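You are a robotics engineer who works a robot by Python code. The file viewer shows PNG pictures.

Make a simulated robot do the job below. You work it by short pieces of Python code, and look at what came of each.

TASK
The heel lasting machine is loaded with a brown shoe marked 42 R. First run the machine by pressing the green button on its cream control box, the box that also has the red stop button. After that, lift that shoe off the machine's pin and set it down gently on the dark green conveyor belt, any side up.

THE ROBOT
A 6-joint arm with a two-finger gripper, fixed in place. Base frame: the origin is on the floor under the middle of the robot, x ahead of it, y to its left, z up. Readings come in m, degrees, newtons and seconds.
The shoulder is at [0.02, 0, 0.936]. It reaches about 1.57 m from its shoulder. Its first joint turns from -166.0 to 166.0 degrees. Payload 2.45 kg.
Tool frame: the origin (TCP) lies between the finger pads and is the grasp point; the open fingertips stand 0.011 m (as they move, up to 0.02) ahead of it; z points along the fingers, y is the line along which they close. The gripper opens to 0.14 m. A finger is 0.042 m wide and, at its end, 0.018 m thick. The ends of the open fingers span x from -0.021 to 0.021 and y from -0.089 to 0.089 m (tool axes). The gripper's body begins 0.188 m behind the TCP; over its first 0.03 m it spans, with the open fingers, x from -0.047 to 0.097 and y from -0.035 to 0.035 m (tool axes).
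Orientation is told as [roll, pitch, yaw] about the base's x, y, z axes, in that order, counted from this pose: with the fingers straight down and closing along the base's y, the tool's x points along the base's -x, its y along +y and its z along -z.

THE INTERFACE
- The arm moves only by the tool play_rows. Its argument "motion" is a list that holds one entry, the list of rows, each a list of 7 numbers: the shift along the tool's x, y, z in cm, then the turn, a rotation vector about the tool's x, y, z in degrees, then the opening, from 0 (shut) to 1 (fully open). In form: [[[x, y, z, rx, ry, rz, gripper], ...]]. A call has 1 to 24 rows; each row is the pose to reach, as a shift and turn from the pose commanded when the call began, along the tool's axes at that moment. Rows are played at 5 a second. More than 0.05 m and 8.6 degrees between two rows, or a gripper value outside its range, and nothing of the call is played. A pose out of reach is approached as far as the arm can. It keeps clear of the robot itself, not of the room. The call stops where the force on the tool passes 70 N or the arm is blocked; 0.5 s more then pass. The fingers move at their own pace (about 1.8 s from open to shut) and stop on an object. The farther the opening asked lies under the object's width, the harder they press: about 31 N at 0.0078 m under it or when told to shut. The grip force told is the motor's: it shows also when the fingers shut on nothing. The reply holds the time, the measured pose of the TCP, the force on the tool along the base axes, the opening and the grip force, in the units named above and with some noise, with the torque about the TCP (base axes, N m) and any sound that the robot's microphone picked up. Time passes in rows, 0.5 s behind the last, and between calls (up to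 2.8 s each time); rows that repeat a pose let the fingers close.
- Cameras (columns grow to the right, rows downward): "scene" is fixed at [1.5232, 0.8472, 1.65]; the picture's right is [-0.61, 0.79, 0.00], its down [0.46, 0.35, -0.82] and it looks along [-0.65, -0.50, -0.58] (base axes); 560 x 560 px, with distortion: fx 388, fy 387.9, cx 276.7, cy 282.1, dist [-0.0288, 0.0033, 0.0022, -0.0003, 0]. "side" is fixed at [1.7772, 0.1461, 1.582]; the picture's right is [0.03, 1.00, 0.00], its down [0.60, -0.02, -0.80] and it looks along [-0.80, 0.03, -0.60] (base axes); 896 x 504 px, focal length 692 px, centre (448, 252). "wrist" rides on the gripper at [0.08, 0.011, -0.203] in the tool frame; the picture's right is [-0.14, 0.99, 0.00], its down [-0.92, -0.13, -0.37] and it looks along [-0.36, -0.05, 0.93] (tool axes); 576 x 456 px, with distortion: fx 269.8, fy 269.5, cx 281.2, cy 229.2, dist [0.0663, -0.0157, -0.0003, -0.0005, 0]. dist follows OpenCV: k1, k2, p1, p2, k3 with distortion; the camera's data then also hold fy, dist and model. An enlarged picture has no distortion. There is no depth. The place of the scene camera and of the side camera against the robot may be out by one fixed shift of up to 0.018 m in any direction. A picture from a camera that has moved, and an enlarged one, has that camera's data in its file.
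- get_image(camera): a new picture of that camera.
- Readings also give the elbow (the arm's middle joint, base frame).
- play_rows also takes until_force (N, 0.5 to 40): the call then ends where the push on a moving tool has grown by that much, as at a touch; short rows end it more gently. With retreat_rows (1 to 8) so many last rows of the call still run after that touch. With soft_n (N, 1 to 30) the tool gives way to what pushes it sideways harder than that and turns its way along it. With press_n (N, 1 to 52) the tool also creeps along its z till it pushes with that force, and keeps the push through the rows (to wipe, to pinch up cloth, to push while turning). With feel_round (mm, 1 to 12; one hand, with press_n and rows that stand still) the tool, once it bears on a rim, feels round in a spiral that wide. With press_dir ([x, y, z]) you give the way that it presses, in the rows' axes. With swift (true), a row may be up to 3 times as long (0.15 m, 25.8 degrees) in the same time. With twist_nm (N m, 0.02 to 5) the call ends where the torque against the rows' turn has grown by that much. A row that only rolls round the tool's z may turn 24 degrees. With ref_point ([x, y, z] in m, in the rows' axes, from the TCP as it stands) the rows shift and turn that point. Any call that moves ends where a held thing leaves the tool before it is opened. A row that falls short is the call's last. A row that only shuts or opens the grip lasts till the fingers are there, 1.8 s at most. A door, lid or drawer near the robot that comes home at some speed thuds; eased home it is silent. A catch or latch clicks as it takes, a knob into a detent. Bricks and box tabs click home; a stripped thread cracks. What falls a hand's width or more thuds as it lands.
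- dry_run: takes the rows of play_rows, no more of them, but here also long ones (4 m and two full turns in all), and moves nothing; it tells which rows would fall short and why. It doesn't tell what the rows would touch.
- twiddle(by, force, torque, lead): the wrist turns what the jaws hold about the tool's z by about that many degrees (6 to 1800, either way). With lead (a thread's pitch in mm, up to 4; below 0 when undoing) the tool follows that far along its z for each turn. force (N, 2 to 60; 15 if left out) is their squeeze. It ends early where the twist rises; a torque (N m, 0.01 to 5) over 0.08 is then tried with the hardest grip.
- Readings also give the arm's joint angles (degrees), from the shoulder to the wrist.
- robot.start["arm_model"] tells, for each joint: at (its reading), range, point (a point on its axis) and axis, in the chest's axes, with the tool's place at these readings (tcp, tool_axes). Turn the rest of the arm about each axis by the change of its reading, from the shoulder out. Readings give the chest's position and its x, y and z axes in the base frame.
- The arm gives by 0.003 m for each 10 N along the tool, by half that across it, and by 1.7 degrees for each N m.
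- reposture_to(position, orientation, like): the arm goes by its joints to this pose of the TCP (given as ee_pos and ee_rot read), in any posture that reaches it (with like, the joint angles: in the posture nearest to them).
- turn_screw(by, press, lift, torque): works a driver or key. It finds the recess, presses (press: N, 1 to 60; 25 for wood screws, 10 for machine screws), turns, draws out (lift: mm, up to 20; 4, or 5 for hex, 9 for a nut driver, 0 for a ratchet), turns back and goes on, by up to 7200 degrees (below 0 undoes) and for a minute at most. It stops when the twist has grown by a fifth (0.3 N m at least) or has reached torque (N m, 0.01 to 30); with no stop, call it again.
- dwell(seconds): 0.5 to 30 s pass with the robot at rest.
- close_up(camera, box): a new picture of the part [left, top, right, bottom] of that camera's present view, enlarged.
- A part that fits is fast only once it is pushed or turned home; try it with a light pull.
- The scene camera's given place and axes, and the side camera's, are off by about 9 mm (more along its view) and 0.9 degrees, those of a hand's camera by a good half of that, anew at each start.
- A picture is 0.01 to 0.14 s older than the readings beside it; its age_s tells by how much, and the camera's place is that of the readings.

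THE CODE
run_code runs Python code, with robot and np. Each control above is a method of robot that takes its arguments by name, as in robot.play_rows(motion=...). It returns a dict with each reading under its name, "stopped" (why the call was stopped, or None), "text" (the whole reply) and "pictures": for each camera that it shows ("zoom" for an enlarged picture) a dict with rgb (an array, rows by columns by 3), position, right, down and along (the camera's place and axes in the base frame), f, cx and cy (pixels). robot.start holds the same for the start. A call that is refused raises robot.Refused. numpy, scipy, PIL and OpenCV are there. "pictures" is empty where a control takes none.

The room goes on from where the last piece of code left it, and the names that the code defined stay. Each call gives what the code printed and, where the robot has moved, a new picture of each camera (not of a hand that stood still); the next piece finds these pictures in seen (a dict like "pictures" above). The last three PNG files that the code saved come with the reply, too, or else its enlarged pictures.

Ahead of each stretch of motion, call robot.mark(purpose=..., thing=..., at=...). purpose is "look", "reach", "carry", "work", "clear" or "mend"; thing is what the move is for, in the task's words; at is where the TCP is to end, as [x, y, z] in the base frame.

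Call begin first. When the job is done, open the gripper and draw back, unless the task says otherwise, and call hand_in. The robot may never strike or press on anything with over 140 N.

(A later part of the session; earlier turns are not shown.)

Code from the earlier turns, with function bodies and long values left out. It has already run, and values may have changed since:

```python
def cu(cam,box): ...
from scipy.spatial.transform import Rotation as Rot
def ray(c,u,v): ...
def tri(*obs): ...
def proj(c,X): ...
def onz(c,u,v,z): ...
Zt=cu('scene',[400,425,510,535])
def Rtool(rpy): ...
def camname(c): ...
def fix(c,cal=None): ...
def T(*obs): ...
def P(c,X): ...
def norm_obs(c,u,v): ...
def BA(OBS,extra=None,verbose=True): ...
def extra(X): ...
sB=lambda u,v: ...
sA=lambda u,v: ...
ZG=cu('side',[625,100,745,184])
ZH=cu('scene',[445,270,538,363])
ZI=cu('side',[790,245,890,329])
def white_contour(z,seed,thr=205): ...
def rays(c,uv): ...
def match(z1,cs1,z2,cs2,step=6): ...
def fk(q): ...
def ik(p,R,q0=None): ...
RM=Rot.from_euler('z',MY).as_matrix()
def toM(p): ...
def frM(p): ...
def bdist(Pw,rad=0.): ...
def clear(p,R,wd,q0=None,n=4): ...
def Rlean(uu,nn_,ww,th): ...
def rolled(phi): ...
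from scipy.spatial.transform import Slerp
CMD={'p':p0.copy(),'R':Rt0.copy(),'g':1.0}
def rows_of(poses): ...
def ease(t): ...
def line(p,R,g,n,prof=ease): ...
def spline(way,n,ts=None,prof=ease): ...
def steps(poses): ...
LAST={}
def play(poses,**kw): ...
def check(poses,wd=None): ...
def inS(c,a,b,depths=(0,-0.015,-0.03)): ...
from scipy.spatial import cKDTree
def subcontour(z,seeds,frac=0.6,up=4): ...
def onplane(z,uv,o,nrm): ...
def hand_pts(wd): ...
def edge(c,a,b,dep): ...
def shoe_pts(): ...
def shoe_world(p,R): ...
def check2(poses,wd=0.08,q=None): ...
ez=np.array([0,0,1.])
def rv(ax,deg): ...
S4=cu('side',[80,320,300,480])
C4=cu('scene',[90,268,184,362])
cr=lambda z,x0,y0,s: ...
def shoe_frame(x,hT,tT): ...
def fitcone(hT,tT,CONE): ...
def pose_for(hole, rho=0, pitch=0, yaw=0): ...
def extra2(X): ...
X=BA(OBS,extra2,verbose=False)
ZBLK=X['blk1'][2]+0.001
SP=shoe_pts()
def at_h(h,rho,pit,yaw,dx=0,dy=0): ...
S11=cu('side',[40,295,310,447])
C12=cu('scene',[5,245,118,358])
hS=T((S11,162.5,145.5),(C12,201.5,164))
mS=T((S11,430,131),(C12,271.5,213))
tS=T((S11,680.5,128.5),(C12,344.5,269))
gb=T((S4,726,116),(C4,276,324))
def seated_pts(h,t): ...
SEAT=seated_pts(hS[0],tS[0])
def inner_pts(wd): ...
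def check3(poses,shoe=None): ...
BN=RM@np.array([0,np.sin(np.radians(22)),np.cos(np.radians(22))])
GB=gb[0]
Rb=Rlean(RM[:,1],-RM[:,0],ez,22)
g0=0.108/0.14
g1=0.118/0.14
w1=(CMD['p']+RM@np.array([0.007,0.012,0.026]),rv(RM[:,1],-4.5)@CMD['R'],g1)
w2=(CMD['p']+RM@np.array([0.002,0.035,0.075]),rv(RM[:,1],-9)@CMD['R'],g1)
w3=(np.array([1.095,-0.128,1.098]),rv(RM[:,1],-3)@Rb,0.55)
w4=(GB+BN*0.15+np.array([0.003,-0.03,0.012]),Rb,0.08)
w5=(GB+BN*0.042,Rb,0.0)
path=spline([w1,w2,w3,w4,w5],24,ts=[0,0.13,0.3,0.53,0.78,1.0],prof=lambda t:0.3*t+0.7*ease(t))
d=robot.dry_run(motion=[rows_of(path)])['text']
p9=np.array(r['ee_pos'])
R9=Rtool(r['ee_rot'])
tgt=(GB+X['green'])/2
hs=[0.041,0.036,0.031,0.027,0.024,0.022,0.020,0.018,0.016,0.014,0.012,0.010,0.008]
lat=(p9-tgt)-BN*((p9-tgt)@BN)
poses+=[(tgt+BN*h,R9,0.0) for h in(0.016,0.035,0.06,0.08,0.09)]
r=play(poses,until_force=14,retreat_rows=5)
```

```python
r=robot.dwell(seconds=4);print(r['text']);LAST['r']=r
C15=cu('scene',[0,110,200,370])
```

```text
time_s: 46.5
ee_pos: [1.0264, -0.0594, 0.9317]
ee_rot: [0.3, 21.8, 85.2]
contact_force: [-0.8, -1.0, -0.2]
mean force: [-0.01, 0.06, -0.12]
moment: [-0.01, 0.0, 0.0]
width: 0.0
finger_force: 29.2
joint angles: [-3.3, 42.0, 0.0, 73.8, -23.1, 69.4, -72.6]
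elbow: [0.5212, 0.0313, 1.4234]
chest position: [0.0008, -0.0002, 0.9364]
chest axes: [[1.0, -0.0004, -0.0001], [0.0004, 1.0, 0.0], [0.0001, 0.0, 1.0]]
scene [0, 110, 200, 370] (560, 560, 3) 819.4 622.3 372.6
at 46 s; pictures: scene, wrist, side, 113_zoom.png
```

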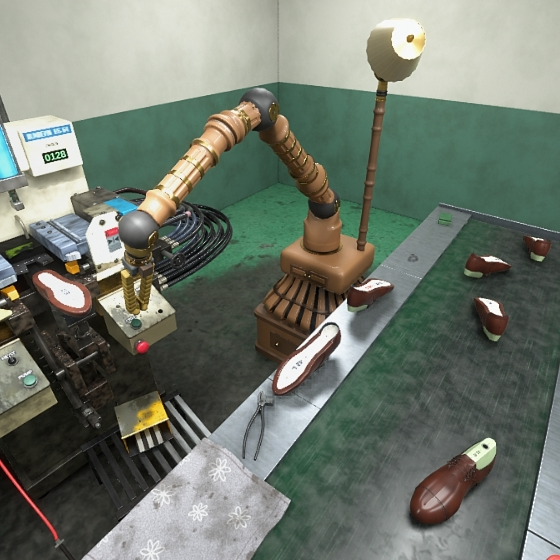

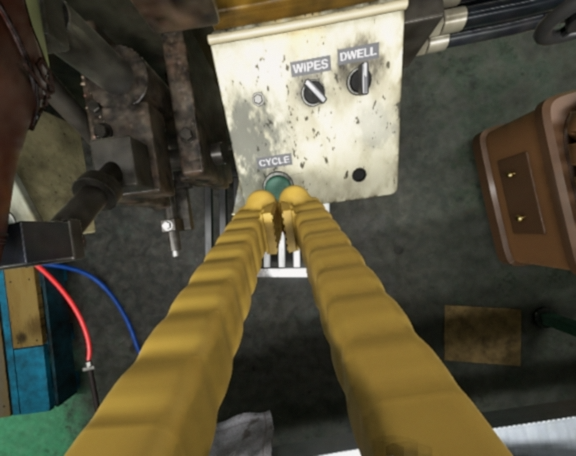

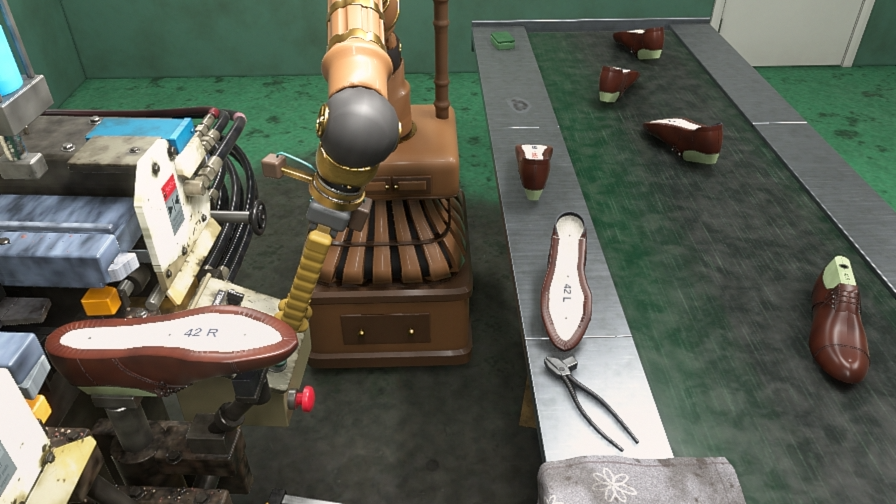

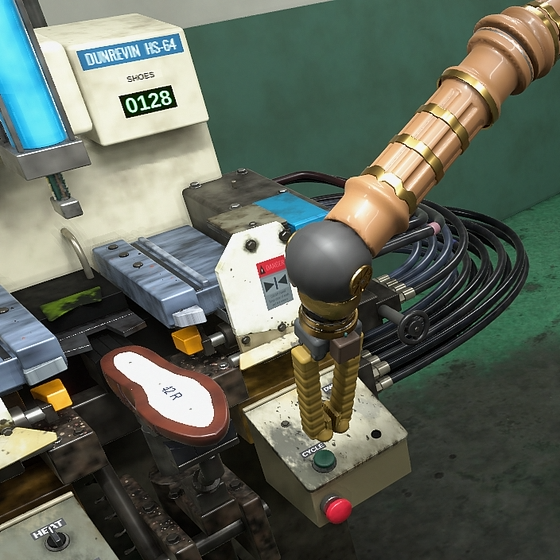

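```python
S13=cu('side',[40,295,310,447]);C16=cu('scene',[5,245,118,358])
def nail(z,a,b,rad=9):
    g=z['rgb'][:,:,1].astype(float);a,b=int(a),int(b);pch=g[b-rad:b+rad+1,a-rad:a+rad+1];wt=np.clip(np.median(pch)-pch-20,0,None)
    yy,xx=np.mgrid[-rad:rad+1,-rad:rad+1];return (z,a+(wt*xx).sum()/wt.sum(),b+(wt*yy).sum()/wt.sum())
N=[(nail(S13,162,145),nail(C16,201,164,6)),(nail(S13,430,131),nail(C16,271,213,6)),(nail(S13,680,128),nail(C16,344,269,6))]
for a,b in N: print(a[1:],b[1:],toM(T(a,b)[0]),T(a,b)[1]*1000)
hS,mS,tS=[T(a,b) for a,b in N]
SEAT=seated_pts(hS[0],tS[0])
print('42L',X['Lheel'],X['Ltoe'],'rail',X['seamL'],X['seamR'])
print('41L',T((ZH,277,217),(ZG,416,141))[0],T((ZH,246,180),(ZG,293,125))[0],T((ZH,298,425),(ZG,627,379))[0])
print('41R',T((Zt,470,78),(ZI,567,68))[0],X['crease41'])
print('belt far edge',[onz(fix(seen['side']),a,b,0.70).round(3) for a,b in((750,124),(880,268))])
```

```text
side [40, 295, 310, 447] (504, 896, 3) 2295.7 1353.2 -142.6
scene [5, 245, 118, 358] (560, 560, 3) 1870.9 1328.2 187.5
(np.float64(164.812818336163), np.float64(142.74235993208828)) (np.float64(204.08082832331328), np.float64(163.5564462257849)) [-0.0006 -0.0053  1.0305] [0.0292 0.0292]
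(np.float64(430.0980179201738), np.float64(130.98968232419224)) (np.float64(271.24122807017545), np.float64(212.890350877193)) [-0.0009  0.0938  1.04  ] [0.0072 0.0072]
(np.float64(679.7712104072398), np.float64(130.7341628959276)) (np.float64(341.89769647696477), np.float64(270.2540650406504)) [-0.0012  0.184   1.0436] [0.0212 0.0212]
42L [0.6756 0.4157 0.8039] [0.8537 0.3849 0.7473] rail [0.8571 0.313  0.6998] [0.8583 0.5125 0.7002]
41L [0.123  0.8103 0.765 ] [0.044  0.7827 0.7342] [0.2667 0.8651 0.7244]
41R [0.7278 0.9457 0.7759] [0.9629 0.8605 0.7319]
belt far edge [array([0.006, 1.062, 0.7  ]), array([0.674, 1.081, 0.7  ])]
at 46 s; pictures: 115_zoom.png, 116_zoom.png
```

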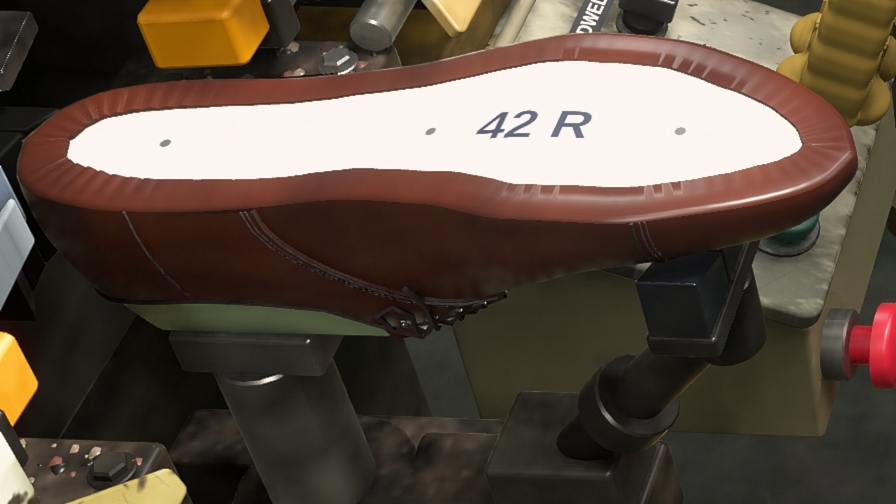

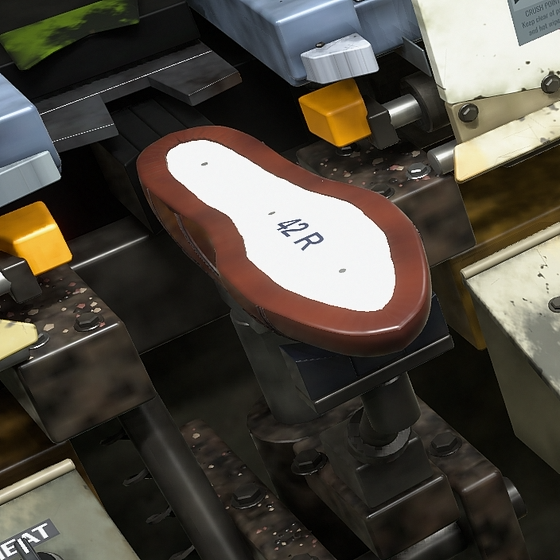

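```python
rr=LAST['r'];CMD.update(p=np.array(rr['ee_pos']),R=Rtool(rr['ee_rot']),g=0.0)
pG=frM([-0.005,0.067,1.013])-np.array([0.0015,0.0005,-0.001]);RG=Rlean(RM[:,1],-RM[:,0],ez,22.5)
gO=0.112/0.14
w1=(np.array([1.04,-0.085,1.035]),RG,0.25)
w2=(np.array([1.095,-0.13,1.098]),rv(RM[:,1],-1)@RG,0.62)
w3=(pG+RM@np.array([-0.003,0.026,0.072]),rv(RM[:,1],-2)@RG,gO)
w4=(pG+RM@np.array([0,0.010,0.028]),rv(RM[:,1],-0.5)@RG,gO)
path=spline([w1,w2,w3,w4,(pG,RG,gO-0.04)],24,ts=[0,0.25,0.47,0.71,0.87,1.0],prof=lambda t:0.3*t+0.7*ease(t))
check3(path[4:]);print(steps(path))
d=robot.dry_run(motion=[rows_of(path)])['text'];print(d)
```

```text
[ 1.031 -0.071  0.994] 0.12 [('Vw2', 77), ('V', 77)] shoe 79 [ 40.  70. -23.  74. -75.]
[ 1.034 -0.076  1.011] 0.17 [('Vw2', 71), ('V', 73)] shoe 73 [ 40.  68. -23.  75. -76.]
[ 1.038 -0.082  1.029] 0.23 [('Vw2', 67), ('V', 70)] shoe 66 [ 40.  67. -23.  77. -77.]
[ 1.044 -0.09   1.046] 0.3 [('Vw2', 61), ('V', 64)] shoe 55 [ 40.  65. -23.  78. -78.]
[ 1.055 -0.101  1.066] 0.39 [('Vw2', 54), ('V', 61)] shoe 37 [ 41.  61. -23.  81. -80.]
[ 1.07  -0.113  1.085] 0.5 [('Vw2', 60), ('V', 69)] shoe 20 [ 42.  57. -23.  83. -81.]
[ 1.087 -0.125  1.096] 0.59 [('Vw2', 73), ('V', 82)] shoe 28 [ 44.  53. -23.  85. -83.]
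[ 1.105 -0.135  1.098] 0.65 [('plateF', 74), ('housing', 75)] shoe 31 [ 46.  48. -23.  86. -84.]
[ 1.128 -0.145  1.096] 0.71 [('housing', 57), ('plateF', 66)] shoe 29 [ 49.  43. -23.  88. -86.]
[ 1.152 -0.155  1.093] 0.76 [('housing', 45), ('plateF', 59)] shoe 27 [ 53.  36. -23.  91. -87.]
[ 1.169 -0.163  1.09 ] 0.79 [('housing', 39), ('tabN', 51)] shoe 24 [ 56.  29. -23.  94. -89.]
[ 1.175 -0.17   1.085] 0.8 [('housing', 34), ('tabN', 44)] shoe 22 [ 57.  27. -23.  94. -89.]
[ 1.176 -0.175  1.074] 0.8 [('housing', 35), ('tabN', 38)] shoe 15 [ 57.  28. -23.  94. -89.]
[ 1.176 -0.18   1.058] 0.8 [('tabN', 34), ('housing', 35)] shoe 12 [ 58.  29. -23.  93. -89.]
[ 1.177 -0.184  1.045] 0.8 [('foot', 32), ('tabN', 34)] shoe 8 [ 58.  30. -23.  92. -89.]
[ 1.177 -0.187  1.035] 0.8 [('foot', 29), ('tabN', 34)] shoe 8 [ 58.  31. -23.  92. -89.]
[ 1.177 -0.19   1.028] 0.79 [('foot', 28), ('tabN', 35)] shoe 6 [ 58.  32. -23.  91. -89.]
[ 1.176 -0.192  1.022] 0.78 [('foot', 28), ('ytabF', 33)] shoe 4 [ 58.  32. -23.  90. -89.]
[ 1.176 -0.194  1.017] 0.77 [('foot', 30), ('ytabF', 33)] shoe 5 [ 58.  33. -23.  90. -89.]
[ 1.176 -0.195  1.014] 0.76 [('foot', 30), ('ytabF', 32)] shoe 5 [ 58.  33. -23.  90. -89.]
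steps (np.float64(0.06399315621164596), np.float64(0.5876078598721046))
(np.float64(0.026902361515056594), np.float64(0.5876078598721046))
every row is in reach
at 46 s; pictures: scene, wrist, side
```

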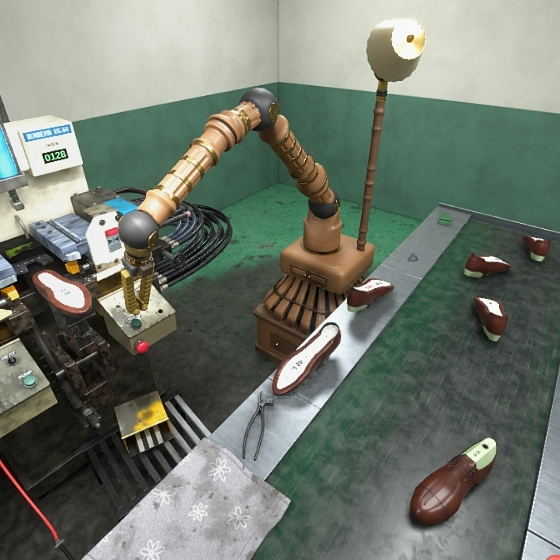

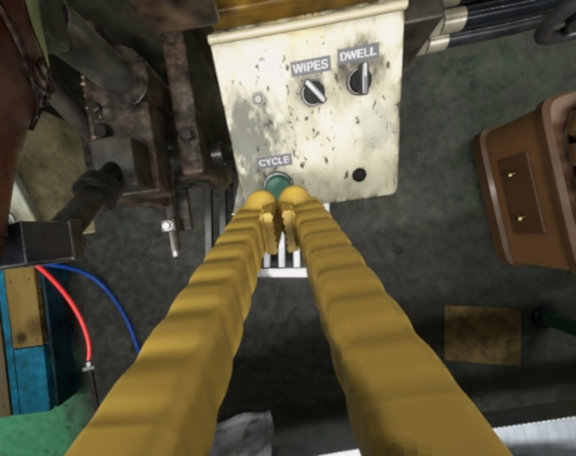

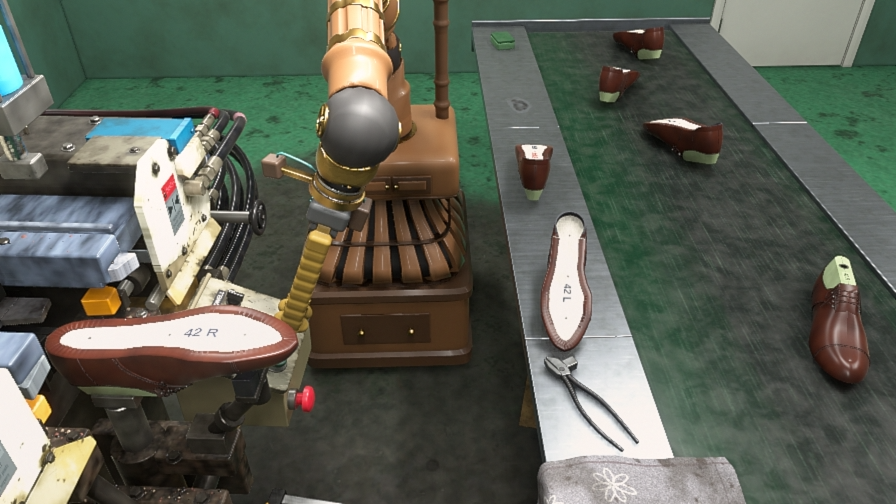

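```python
gO=0.118/0.14
w1=(np.array([1.036,-0.085,1.04]),RG,0.35)
w2=(np.array([1.09,-0.13,1.102]),rv(RM[:,1],-1)@RG,0.75)
w3=(pG+RM@np.array([-0.003,0.026,0.072]),rv(RM[:,1],-2)@RG,gO)
w4=(pG+RM@np.array([0,0.010,0.028]),rv(RM[:,1],-0.5)@RG,gO)
path=spline([w1,w2,w3,w4,(pG,RG,gO-0.03)],24,ts=[0,0.25,0.47,0.71,0.87,1.0],prof=lambda t:0.3*t+0.7*ease(t))
tr=cKDTree(SEAT);dm=[round(tr.query(inner_pts(g*0.14)@R.T+p)[0].min()*1000) for p,R,g in path];print(dm);assert min(dm)>=6
robot.mark(purpose='reach',thing='brown shoe 42 R',at=[float(a) for a in pG])
r=play(path)
pA_=np.array(r['ee_pos']);RA_=Rtool(r['ee_rot'])
W11=cu('wrist',[160,100,410,300])
```

```text
[90, 88, 86, 82, 77, 72, 62, 51, 33, 21, 32, 34, 33, 30, 26, 24, 18, 14, 11, 10, 8, 7, 7, 7]
time_s: 51.6
ee_pos: [1.1764, -0.1978, 1.0123]
ee_rot: [-0.1, 22.4, 85.2]
contact_force: [-0.1, 0.6, 0.5]
moment: [-0.03, -0.02, 0.0]
width: 0.1144
finger_force: 0.0
joint angles: [3.7, 57.9, 0.0, 32.8, -22.4, 89.8, -88.8]
elbow: [0.6388, -0.0406, 1.2695]
joints allow a turn about the tool's z of: [260.0, -80.0]
chest position: [0.0009, -0.0002, 0.9364]
chest axes: [[1.0, -0.0004, -0.0002], [0.0004, 1.0, 0.0], [0.0002, 0.0, 1.0]]
err mm [ 0.5268 -3.0761 -1.7   ] deg [ 0.0921 -0.1003 -0.1618]
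wrist [160, 100, 410, 300] (454, 576, 3) 618.8 279.3 292.3
at 52 s; pictures: scene, wrist, side, 120_zoom.png
```

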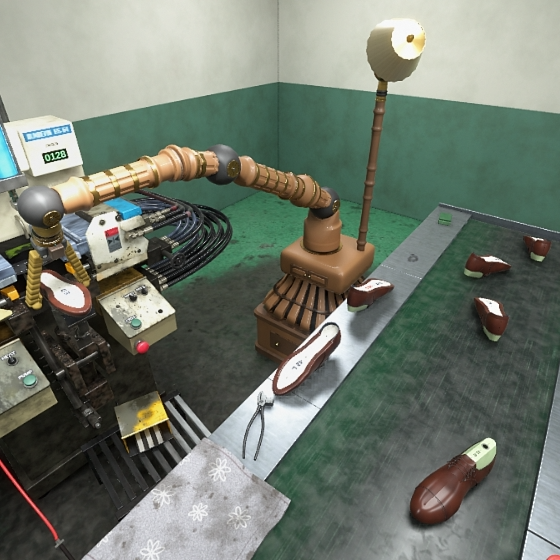

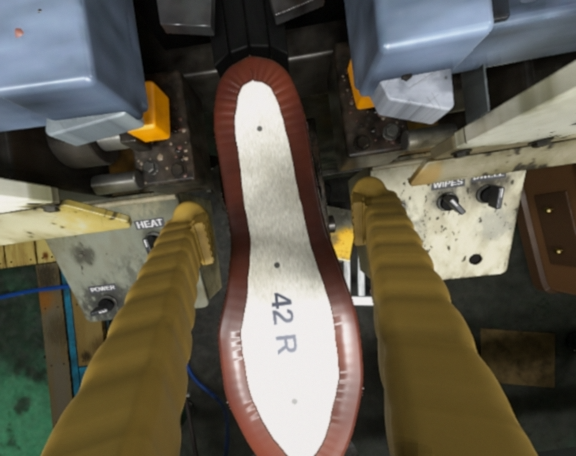

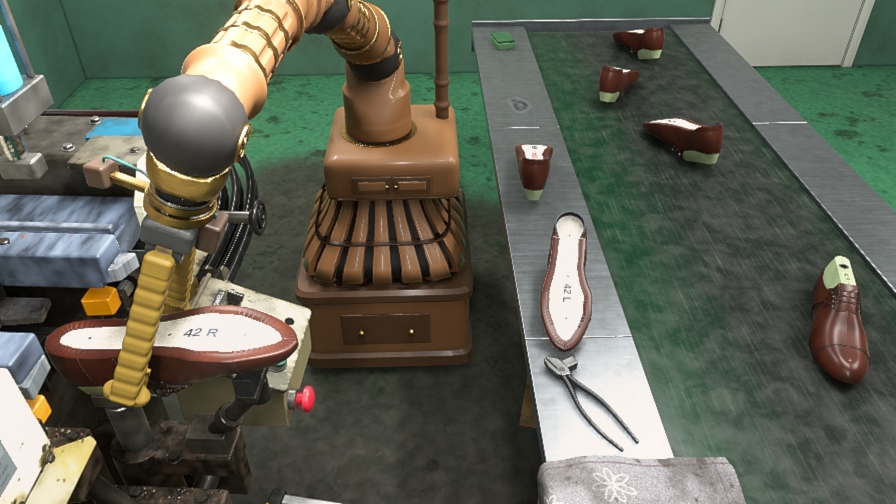

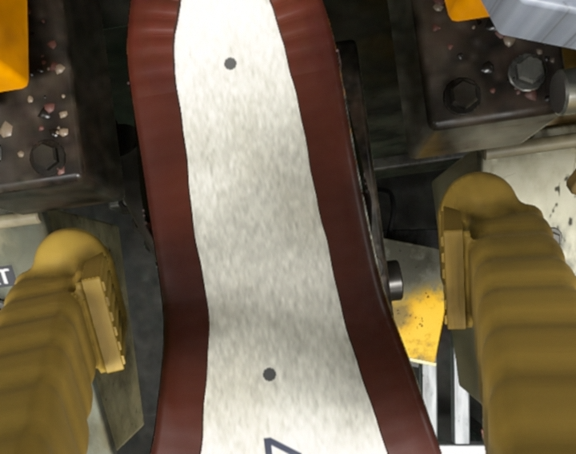

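```python
CMD.update(p=pA_.copy(),R=RA_.copy())
r=play([(CMD['p'],CMD['R'],0.0)])
pB=np.array(r['ee_pos']);RB=Rtool(r['ee_rot'])
S14=cu('side',[40,295,310,447]);C17=cu('scene',[5,245,118,358])
N=[(nail(S14,165,143),nail(C17,204,163,6)),(nail(S14,430,131),nail(C17,271,213,6)),(nail(S14,680,130),nail(C17,342,270,6))]
for a,b in N: print(np.round(a[1:],1),np.round(b[1:],1),toM(T(a,b)[0]),T(a,b)[1]*1000)
```

```text
time_s: 53.4
ee_pos: [1.1759, -0.198, 1.0137]
ee_rot: [0.3, 22.3, 85.1]
contact_force: [3.1, 0.5, 0.7]
mean force: [1.23, -0.03, 0.71]
moment: [0.04, 0.03, -0.08]
width: 0.0836
finger_force: 29.9
joint angles: [3.7, 58.2, 0.0, 32.1, -22.3, 90.4, -88.9]
elbow: [0.6375, -0.043, 1.2655]
joints allow a turn about the tool's z of: [260.0, -80.0]
chest position: [0.0009, -0.0002, 0.9364]
chest axes: [[1.0, -0.0004, -0.0002], [0.0004, 1.0, 0.0], [0.0002, 0.0, 1.0]]
err mm [-0.5 -0.2  1.4] deg [ 0.1309  0.3602 -0.2521]
side [40, 295, 310, 447] (504, 896, 3) 2295.7 1353.2 -142.6
scene [5, 245, 118, 358] (560, 560, 3) 1870.9 1328.2 187.5
[166.2 139.5] [206.4 162.3] [-0.002  -0.0054  1.0307] [0.0111 0.0111]
[430.4 128.7] [272.4 211.5] [-0.0018  0.0936  1.0404] [0.0784 0.0784]
[679.4 129.6] [342.4 269.4] [-0.0017  0.1837  1.0437] [0.0159 0.0159]
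at 53 s; pictures: scene, wrist, side, 123_zoom.png, 124_zoom.png
```

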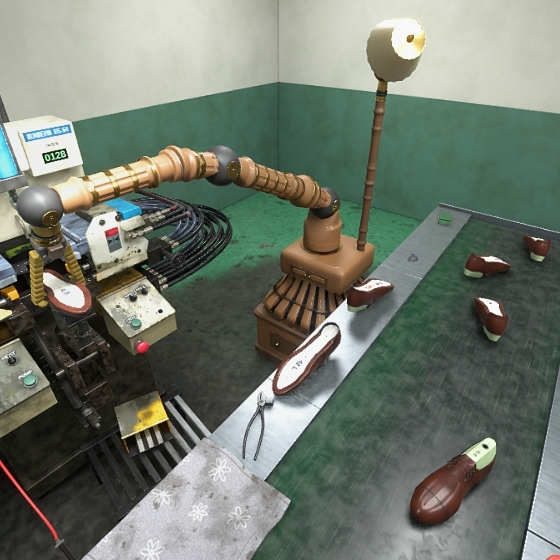

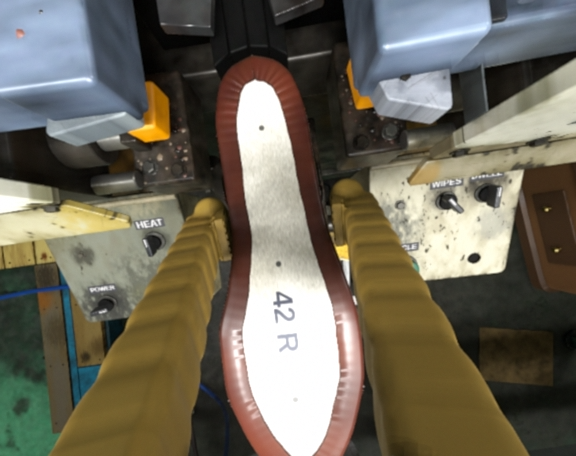

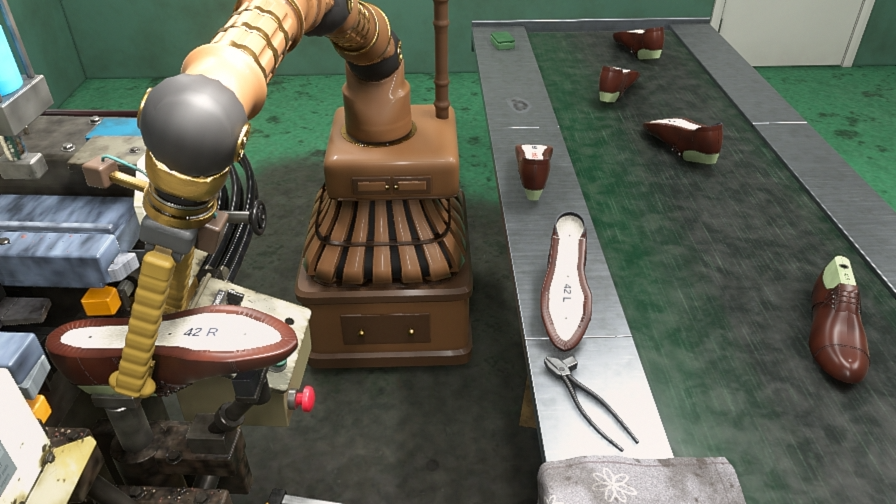

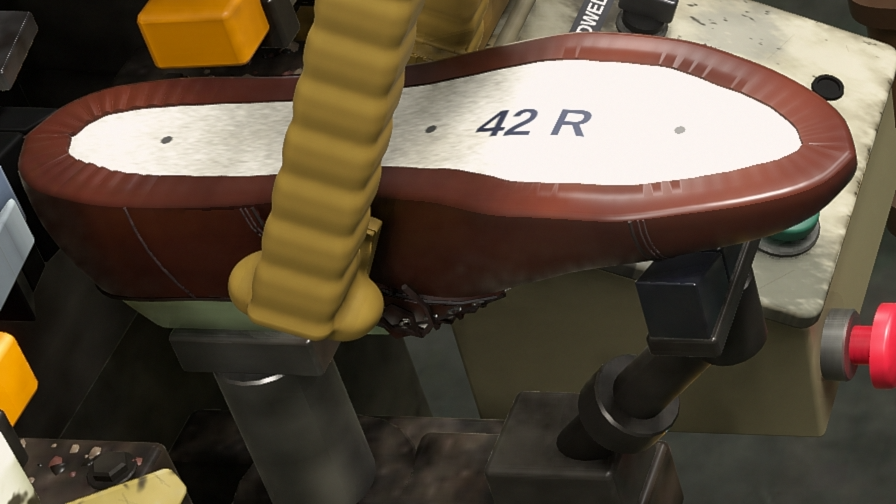

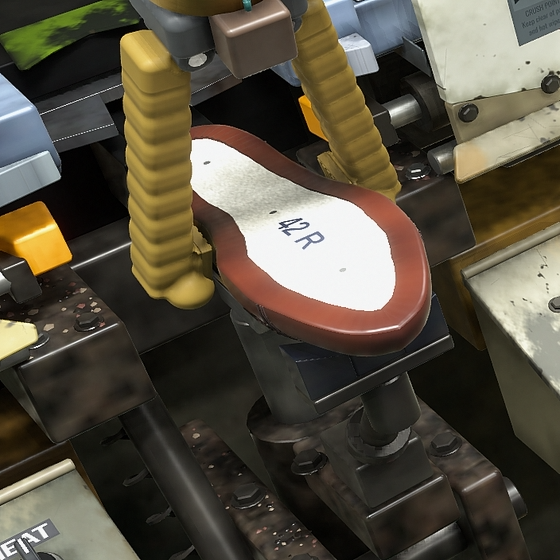

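```python
hB,mB,tB=[T(a,b)[0] for a,b in N]
uu=(tB-hB)/np.linalg.norm(tB-hB);n_=np.cross(ez,uu);n_/=np.linalg.norm(n_);SB=np.stack([uu,n_,np.cross(uu,n_)],1)
SB=rv(uu,-1.0)@SB
HS={'o':RB.T@(hB-pB),'R':RB.T@SB}
P_=CMD['p'].copy();R_=CMD['R'].copy()
w1=(P_+np.array([-0.001,0,0.038]),R_,0.0)
w2=(P_+RM@np.array([-0.008,0.04,0.08]),rv(RM[:,1],-1)@R_,0.0)
w3=(P_+RM@np.array([-0.05,0.17,0.105]),rv(ez,3)@R_,0.0)
path=spline([w1,w2,w3],20,ts=[0,0.33,0.6,1.0],prof=lambda t:0.3*t+0.7*ease(t))
check2(path[1::2],wd=0.084);print(steps(path))
print(robot.dry_run(motion=[rows_of(path)])['text'])
ZBELT=0.690
def place_pose(xy,yaw,dz=0,pitch=17.5):
    Sw=rv(ez,yaw)@rv([0,1,0],pitch)
    R=Sw@HS['R'].T;heel=np.array([xy[0],xy[1],ZBELT+0.1036+dz]);return heel-R@HS['o'],R
for xy,yaw in(((0.56,0.63),105),((0.62,0.62),125),((0.52,0.63),90)):
    p,R=place_pose(xy,yaw);Wp=shoe_world(p,R);print(p,ik(p,R,[-50,60,0,60,-20,90,-60]).round(0),Wp.min(0),Wp.max(0),(p-0.32*R[:,2]),(hand_pts(0.12)@R.T+p)[:,2].min())
```

```text
[ 1.176 -0.198  1.017] [('foot', 26), ('tabN', 33)] [('pin', -3), ('Vw2', 1), ('Vw1', 2)] [ 58.  32.  90. -89.]
[ 1.176 -0.198  1.026] [('foot', 21), ('tabN', 30)] [('pin', -2), ('Vw2', 7), ('Vw1', 9)] [ 58.  31.  91. -89.]
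[ 1.176 -0.198  1.039] [('foot', 18), ('housing', 26)] [('pin', -1), ('Vw2', 16), ('Vw1', 18)] [ 58.  29.  93. -90.]
[ 1.175 -0.197  1.056] [('foot', 19), ('housing', 23)] [('pin', 16), ('wiperF', 27), ('Vw2', 30)] [ 59.  27.  94. -91.]
[ 1.174 -0.178  1.079] [('housing', 30), ('foot', 37)] [('wiperF', 26), ('tabF', 33), ('wiperN', 37)] [ 58.  25.  96. -90.]
[ 1.171 -0.15   1.095] [('housing', 51), ('foot', 65)] [('wiperF', 28), ('tabF', 33), ('Vw2', 44)] [ 58.  25.  97. -89.]
[ 1.164 -0.116  1.106] [('Vw1', 78), ('Vw2', 81)] [('Vw2', 39), ('tabF', 41), ('wiperF', 44)] [ 56.  27.  97. -88.]
[ 1.155 -0.079  1.113] [('Vw1', 83), ('Vw2', 90)] [('Vw2', 37), ('V', 47), ('Vw1', 57)] [ 54.  30.  97. -87.]
[ 1.146 -0.046  1.116] [('Vw1', 92), ('Vw2', 94)] [('Vw2', 41), ('V', 51), ('Vw1', 68)] [ 53.  33.  96. -86.]
[ 1.14  -0.024  1.117] [('Vw2', 101), ('Vw1', 101)] [('Vw2', 42), ('V', 52), ('Vw1', 73)] [ 52.  34.  96. -85.]
steps (np.float64(0.03919825678994658), np.float64(0.9665203742083602))
(np.float64(0.019714834943391102), np.float64(0.5064237065290762))
every row is in reach
[0.5406 0.6844 0.7528] [-62.  52.  -0.  81. -27.  83. -30.] [0.4705 0.564  0.6902] [0.5981 0.8625 0.8128] [0.4902 0.9    0.9839] 0.7250302639225997
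[0.5831 0.6645 0.7528] [-63.  49.   0.  90. -39.  72. -39.] [0.4735 0.5619 0.6902] [0.6692 0.8186 0.8128] [0.4621 0.8498 0.9839] 0.7250302639225997
[0.5153 0.6876 0.7528] [-61.  54.  -0.  77. -18.  89. -22.] [0.4702 0.5633 0.6902] [0.5678 0.8696 0.8128] [0.5224 0.9088 0.9839] 0.7250302639225997
at 53 s; pictures: scene, wrist, side
```

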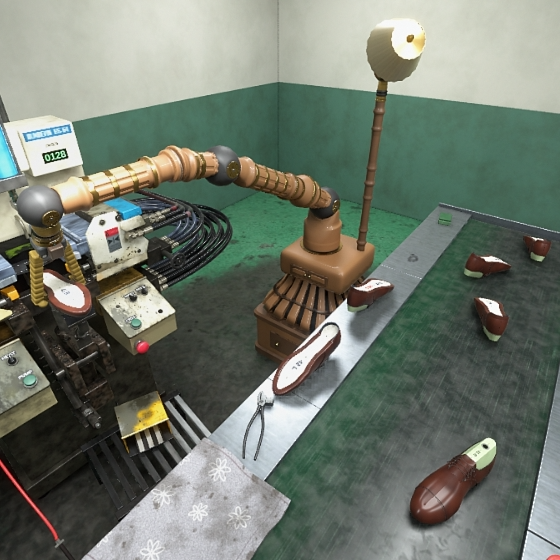

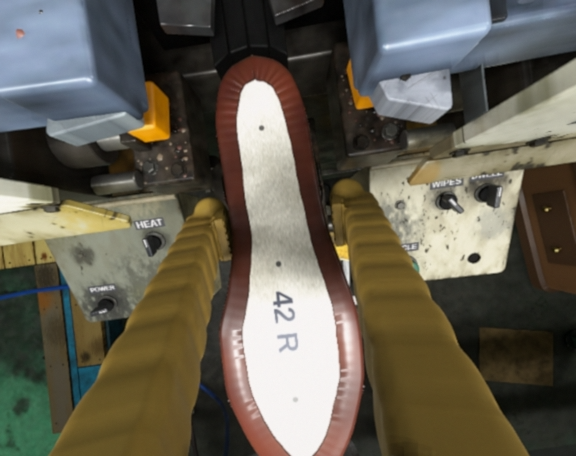

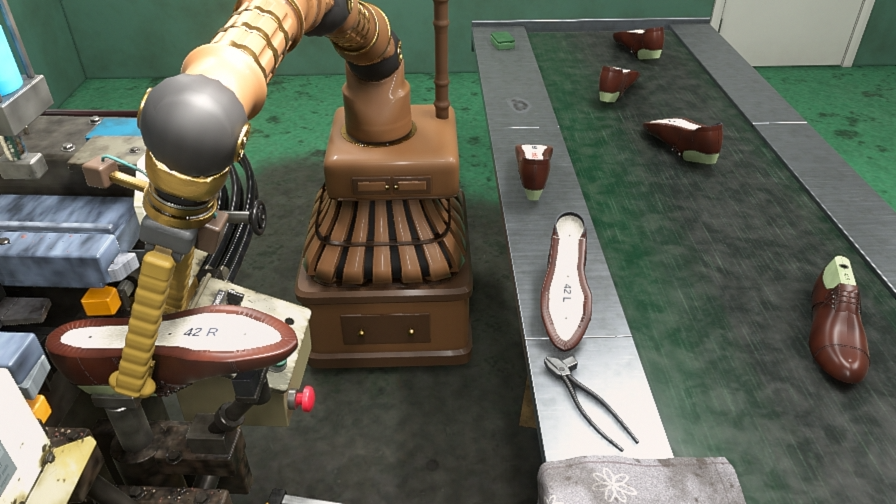

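```python
print('lamp pole foot',T((seen['scene'],362,249),(seen['side'],442,117)))
pP,RP=place_pose((0.56,0.665),108)
robot.mark(purpose='carry',thing='brown shoe 42 R, off the pin to the conveyor belt',at=[float(a) for a in pP])
r=play(path)
```

```text
lamp pole foot (array([-0.0763,  0.1799,  0.7012]), array([0.0011, 0.0011]))
time_s: 57.9
ee_pos: [1.1403, -0.0258, 1.119]
ee_rot: [0.0, 22.4, 88.3]
contact_force: [0.5, 0.2, -8.5]
moment: [-0.14, 0.05, 0.0]
width: 0.0836
finger_force: 29.5
joint angles: [-4.9, 52.2, 0.0, 33.6, -22.3, 96.4, -85.3]
elbow: [0.6004, 0.0456, 1.3289]
joints allow a turn about the tool's z of: [250.0, -80.0]
chest position: [0.0009, -0.0002, 0.9364]
chest axes: [[1.0, -0.0004, -0.0003], [0.0004, 1.0, 0.0], [0.0003, 0.0, 1.0]]
err mm [ 0.1051 -1.4624  1.7   ] deg [0.0028 0.0924 0.0619]
at 58 s; pictures: scene, wrist, side
```

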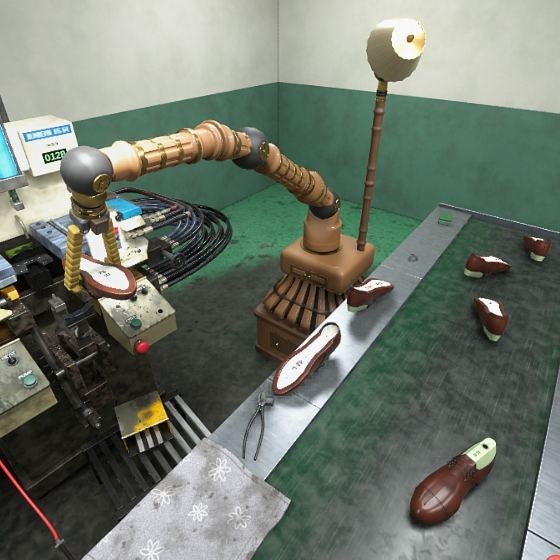

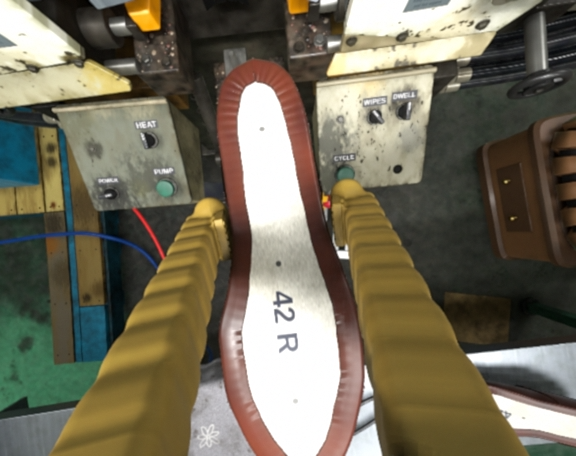

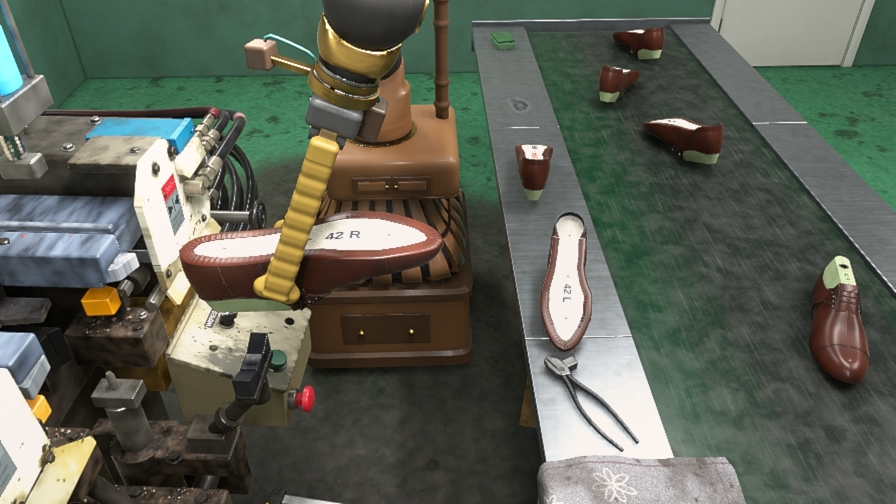

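```python
def trap(t,a=0.16):
    v=1/(1-a)
    return v*t*t/(2*a) if t<a else (1-v*(1-t)**2/(2*a) if t>1-a else v*(t-a/2))
sl=Slerp([0,1],Rot.from_matrix([CMD['R'],RP]))
way=[(np.array([0.87,0.34,1.07]),sl(0.45).as_matrix(),0.0),(np.array([0.64,0.62,0.975]),sl(0.88).as_matrix(),0.0),(pP+np.array([0.01,-0.01,0.14]),RP,0.0)]
path=spline(way,24,prof=trap)
print(steps(path))
for p,R,g in path[5::2]:
    Wp=shoe_world(p,R);k=(Wp[:,1]>0.30)&(Wp[:,1]<0.52);print(p.round(3),'low over rail',Wp[k,2].min().round(3) if k.any() else None,'low',Wp[:,2].min().round(3))
d=robot.dry_run(motion=[rows_of(path)])['text'];print(d)
assert 'every row is in reach' in d and steps(path)[0]<0.05
r=play(path)
```

```text
(np.float64(0.049273656006594606), np.float64(1.694734323143098))
[1.023 0.139 1.104] low over rail 1.097 low 1.037
[0.965 0.217 1.092] low over rail 1.06 low 1.025
[0.907 0.293 1.079] low over rail 1.017 low 1.013
[0.848 0.368 1.064] low over rail 0.998 low 0.998
[0.789 0.443 1.046] low over rail 0.98 low 0.98
[0.73  0.517 1.022] low over rail 0.957 low 0.957
[0.671 0.587 0.992] low over rail 0.944 low 0.928
[0.611 0.65  0.954] low over rail None low 0.891
[0.564 0.694 0.909] low over rail None low 0.846
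[0.548 0.708 0.893] low over rail None low 0.83
every row is in reach
time_s: 63.2
ee_pos: [0.5489, 0.708, 0.8965]
ee_rot: [1.4, 43.7, 108.2]
contact_force: [0.4, 0.2, -7.6]
moment: [-0.11, 0.0, -0.03]
width: 0.0836
finger_force: 28.7
joint angles: [-63.1, 46.7, 0.0, 75.6, -28.3, 92.3, -36.8]
elbow: [0.2617, 0.4843, 1.3785]
joints allow a turn about the tool's z of: [210.0, -130.0]
chest position: [0.0008, 0.0, 0.9364]
chest axes: [[1.0, -0.0004, -0.0001], [0.0004, 1.0, -0.0002], [0.0001, 0.0002, 1.0]]
err mm [ 1.1307 -0.3538  3.6858] deg [ 0.0664 -0.0732 -0.0849]
at 63 s; pictures: scene, wrist, side
```

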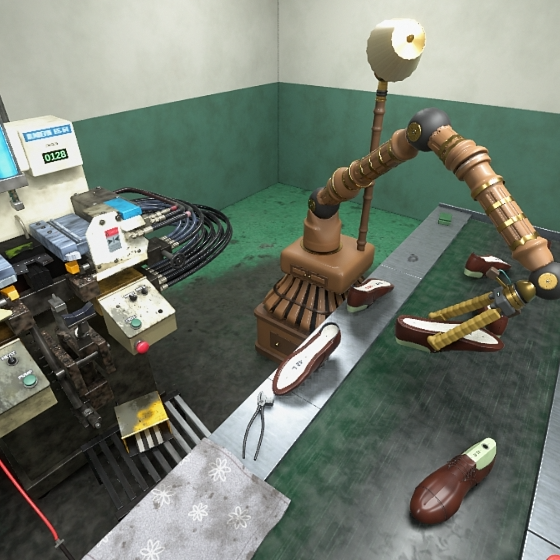

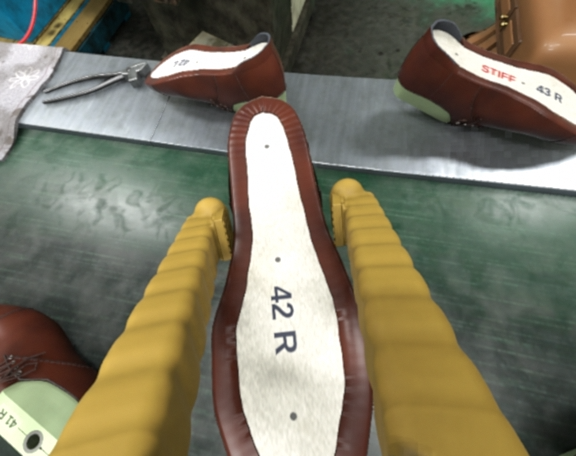

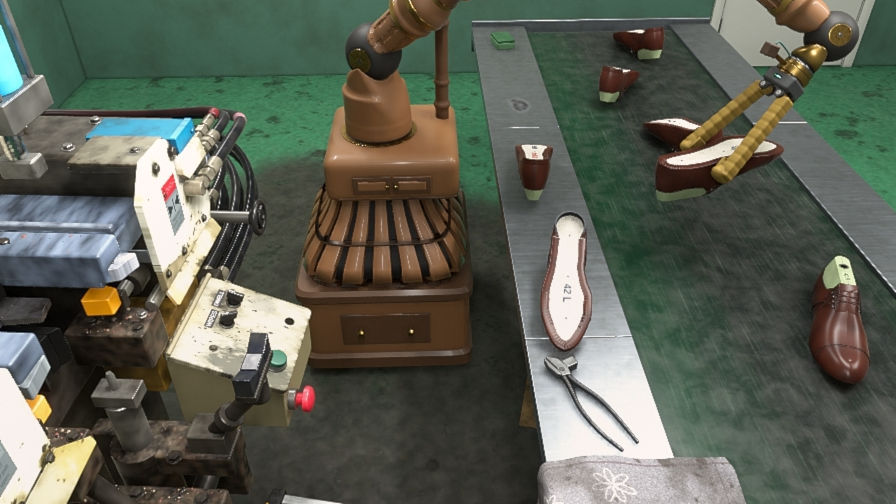

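```python
pC=np.array(LAST['r']['ee_pos']);RC=Rtool(LAST['r']['ee_rot']);W12f=seen['wrist']
S15=cu('side',[645,110,795,210]);C18=cu('scene',[385,280,510,375]);W12=cu('wrist',[190,85,390,300])
```

```text
side [645, 110, 795, 210] (504, 896, 3) 3489.5 -922.9 715.7
scene [385, 280, 510, 375] (560, 560, 3) 1706.1 -477.6 79.4
wrist [190, 85, 390, 300] (454, 576, 3) 577.0 269.4 303.3
at 63 s; pictures: 133_zoom.png, 134_zoom.png, 135_zoom.png
```

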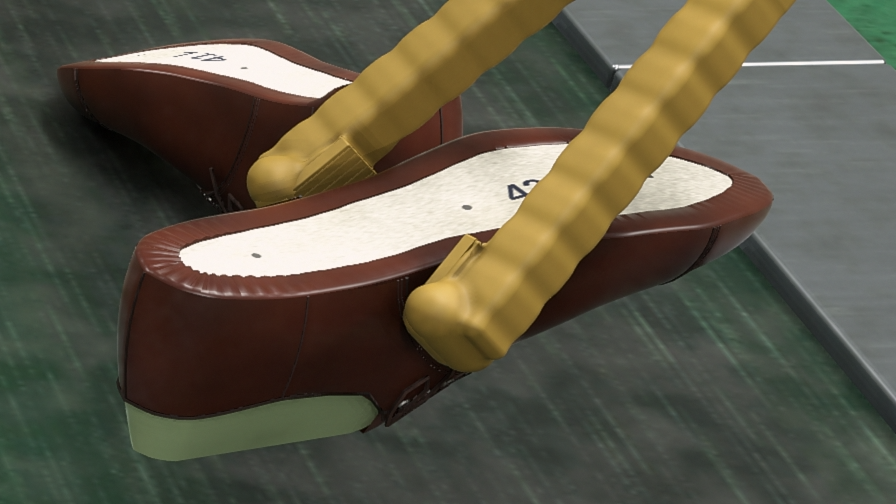

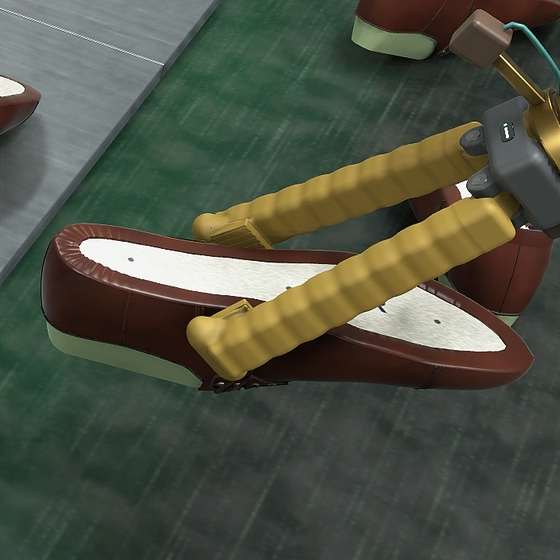

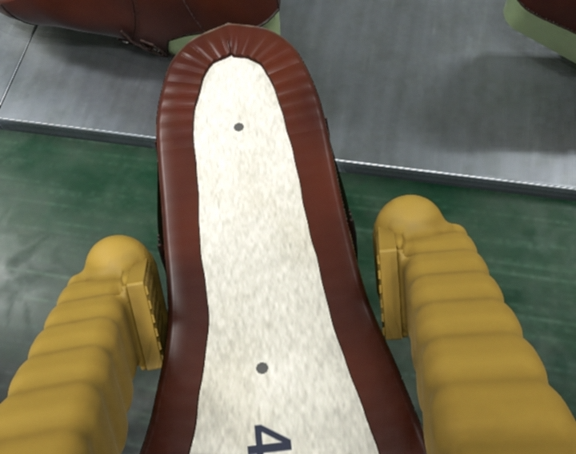

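```python
hC=T((S15,256.5,255.5),(C18,130.5,259.5),(W12,238.5,127));mC=T((S15,466.5,207.5),(W12,262,368),(C18,289,288));tC=T((C18,437,322),(W12f,293.3,416))
print(hC,mC,tC)
dv=tC[0]-hC[0];print('len',np.linalg.norm(dv),'pitch',np.degrees(np.arcsin(dv[2]/np.linalg.norm(dv))),'yaw',np.degrees(np.arctan2(dv[1],dv[0])))
print('tool frame',RC.T@(hC[0]-pC)*1000,RC.T@(tC[0]-pC)*1000,'before',HS['o']*1000,(HS['o']+HS['R'][:,0]*0.189)*1000)
print('cone back',T((S15,133,448),(C18,50,343)))
print('fixed only heel',T((S15,256.5,255.5),(C18,130.5,259.5)))
```

```text
(array([0.5721, 0.6505, 0.9087]), array([0.0007, 0.0006, 0.0005])) (array([0.5423, 0.7452, 0.9121]), array([0.0007, 0.0005, 0.0004])) (array([0.515 , 0.8309, 0.9091]), array([0.0001, 0.0001]))
len 0.1892506725383592 pitch 0.1338062127425007 yaw 107.55762488224842
tool frame [53.1307 -4.9374 33.847 ] [-83.377   -3.8564 -97.2267] before [69.8436 -4.5568 10.2676] [-99.6771  -3.5008 -73.2944]
cone back (array([0.5849, 0.6137, 0.8239]), array([0.0024, 0.0024]))
fixed only heel (array([0.5742, 0.6504, 0.91  ]), array([0., 0.]))
at 63 s; pictures: none, as the robot has not moved
```

```python
CMD.update(p=pC.copy(),R=RC.copy())
ud=dv/np.linalg.norm(dv);ud[2]=0;ud/=np.linalg.norm(ud)
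base=pC+np.array([0.0,0.0,0.0])
robot.mark(purpose='carry',thing='brown shoe 42 R onto the conveyor belt',at=[float(a) for a in np.r_[(base+0.02*ud)[:2],0.753]])
r=play(line(np.r_[base[:2],0.779],RC,0.0,9))
r=play(line(np.r_[base[:2],0.744],RC,0.0,13,prof=lambda t:t),until_force=3.5)
pD=np.array(r['ee_pos']);RD=Rtool(r['ee_rot'])
S16=cu('side',[615,150,785,270]);C19=cu('scene',[375,305,500,420])
```

```text
time_s: 65.4
ee_pos: [0.5491, 0.7092, 0.779]
ee_rot: [1.5, 43.7, 108.4]
contact_force: [0.2, 0.2, -7.4]
moment: [-0.11, 0.02, 0.0]
width: 0.0836
finger_force: 28.7
joint angles: [-63.1, 52.0, 0.0, 78.1, -28.2, 85.3, -33.2]
elbow: [0.2825, 0.5213, 1.3299]
joints allow a turn about the tool's z of: [200.0, -140.0]
chest position: [0.0008, 0.0, 0.9364]
chest axes: [[1.0, -0.0004, -0.0001], [0.0004, 1.0, -0.0003], [0.0001, 0.0003, 1.0]]
err mm [0.2 1.2 0. ] deg [-0.0227  0.0686  0.1309]
time_s: 67.4
ee_pos: [0.5466, 0.7088, 0.7653]
ee_rot: [1.4, 43.6, 108.4]
contact_force: [0.1, 0.5, -7.9]
moment: [-0.15, -0.04, 0.02]
width: 0.0836
finger_force: 29.1
joint angles: [-63.2, 52.7, 0.0, 78.3, -28.3, 84.6, -32.7]
elbow: [0.2829, 0.5239, 1.3243]
joints allow a turn about the tool's z of: [200.0, -140.0]
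chest position: [0.0008, 0.0, 0.9364]
chest axes: [[1.0, -0.0004, -0.0001], [0.0004, 1.0, -0.0003], [0.0001, 0.0003, 1.0]]
stopped in row 7: the force on the tool changed by as much as was asked; the commanded pose now lies on the row's line, as far along as the tool got
err mm [-2.3  0.8 21.3] deg [0.0949 0.0314 0.2   ]
side [615, 150, 785, 270] (504, 896, 3) 2907.9 -610.4 428.4
scene [375, 305, 500, 420] (560, 560, 3) 1703.9 -432.5 -75.8
at 67 s; pictures: scene, wrist, side, 138_zoom.png, 139_zoom.png
```

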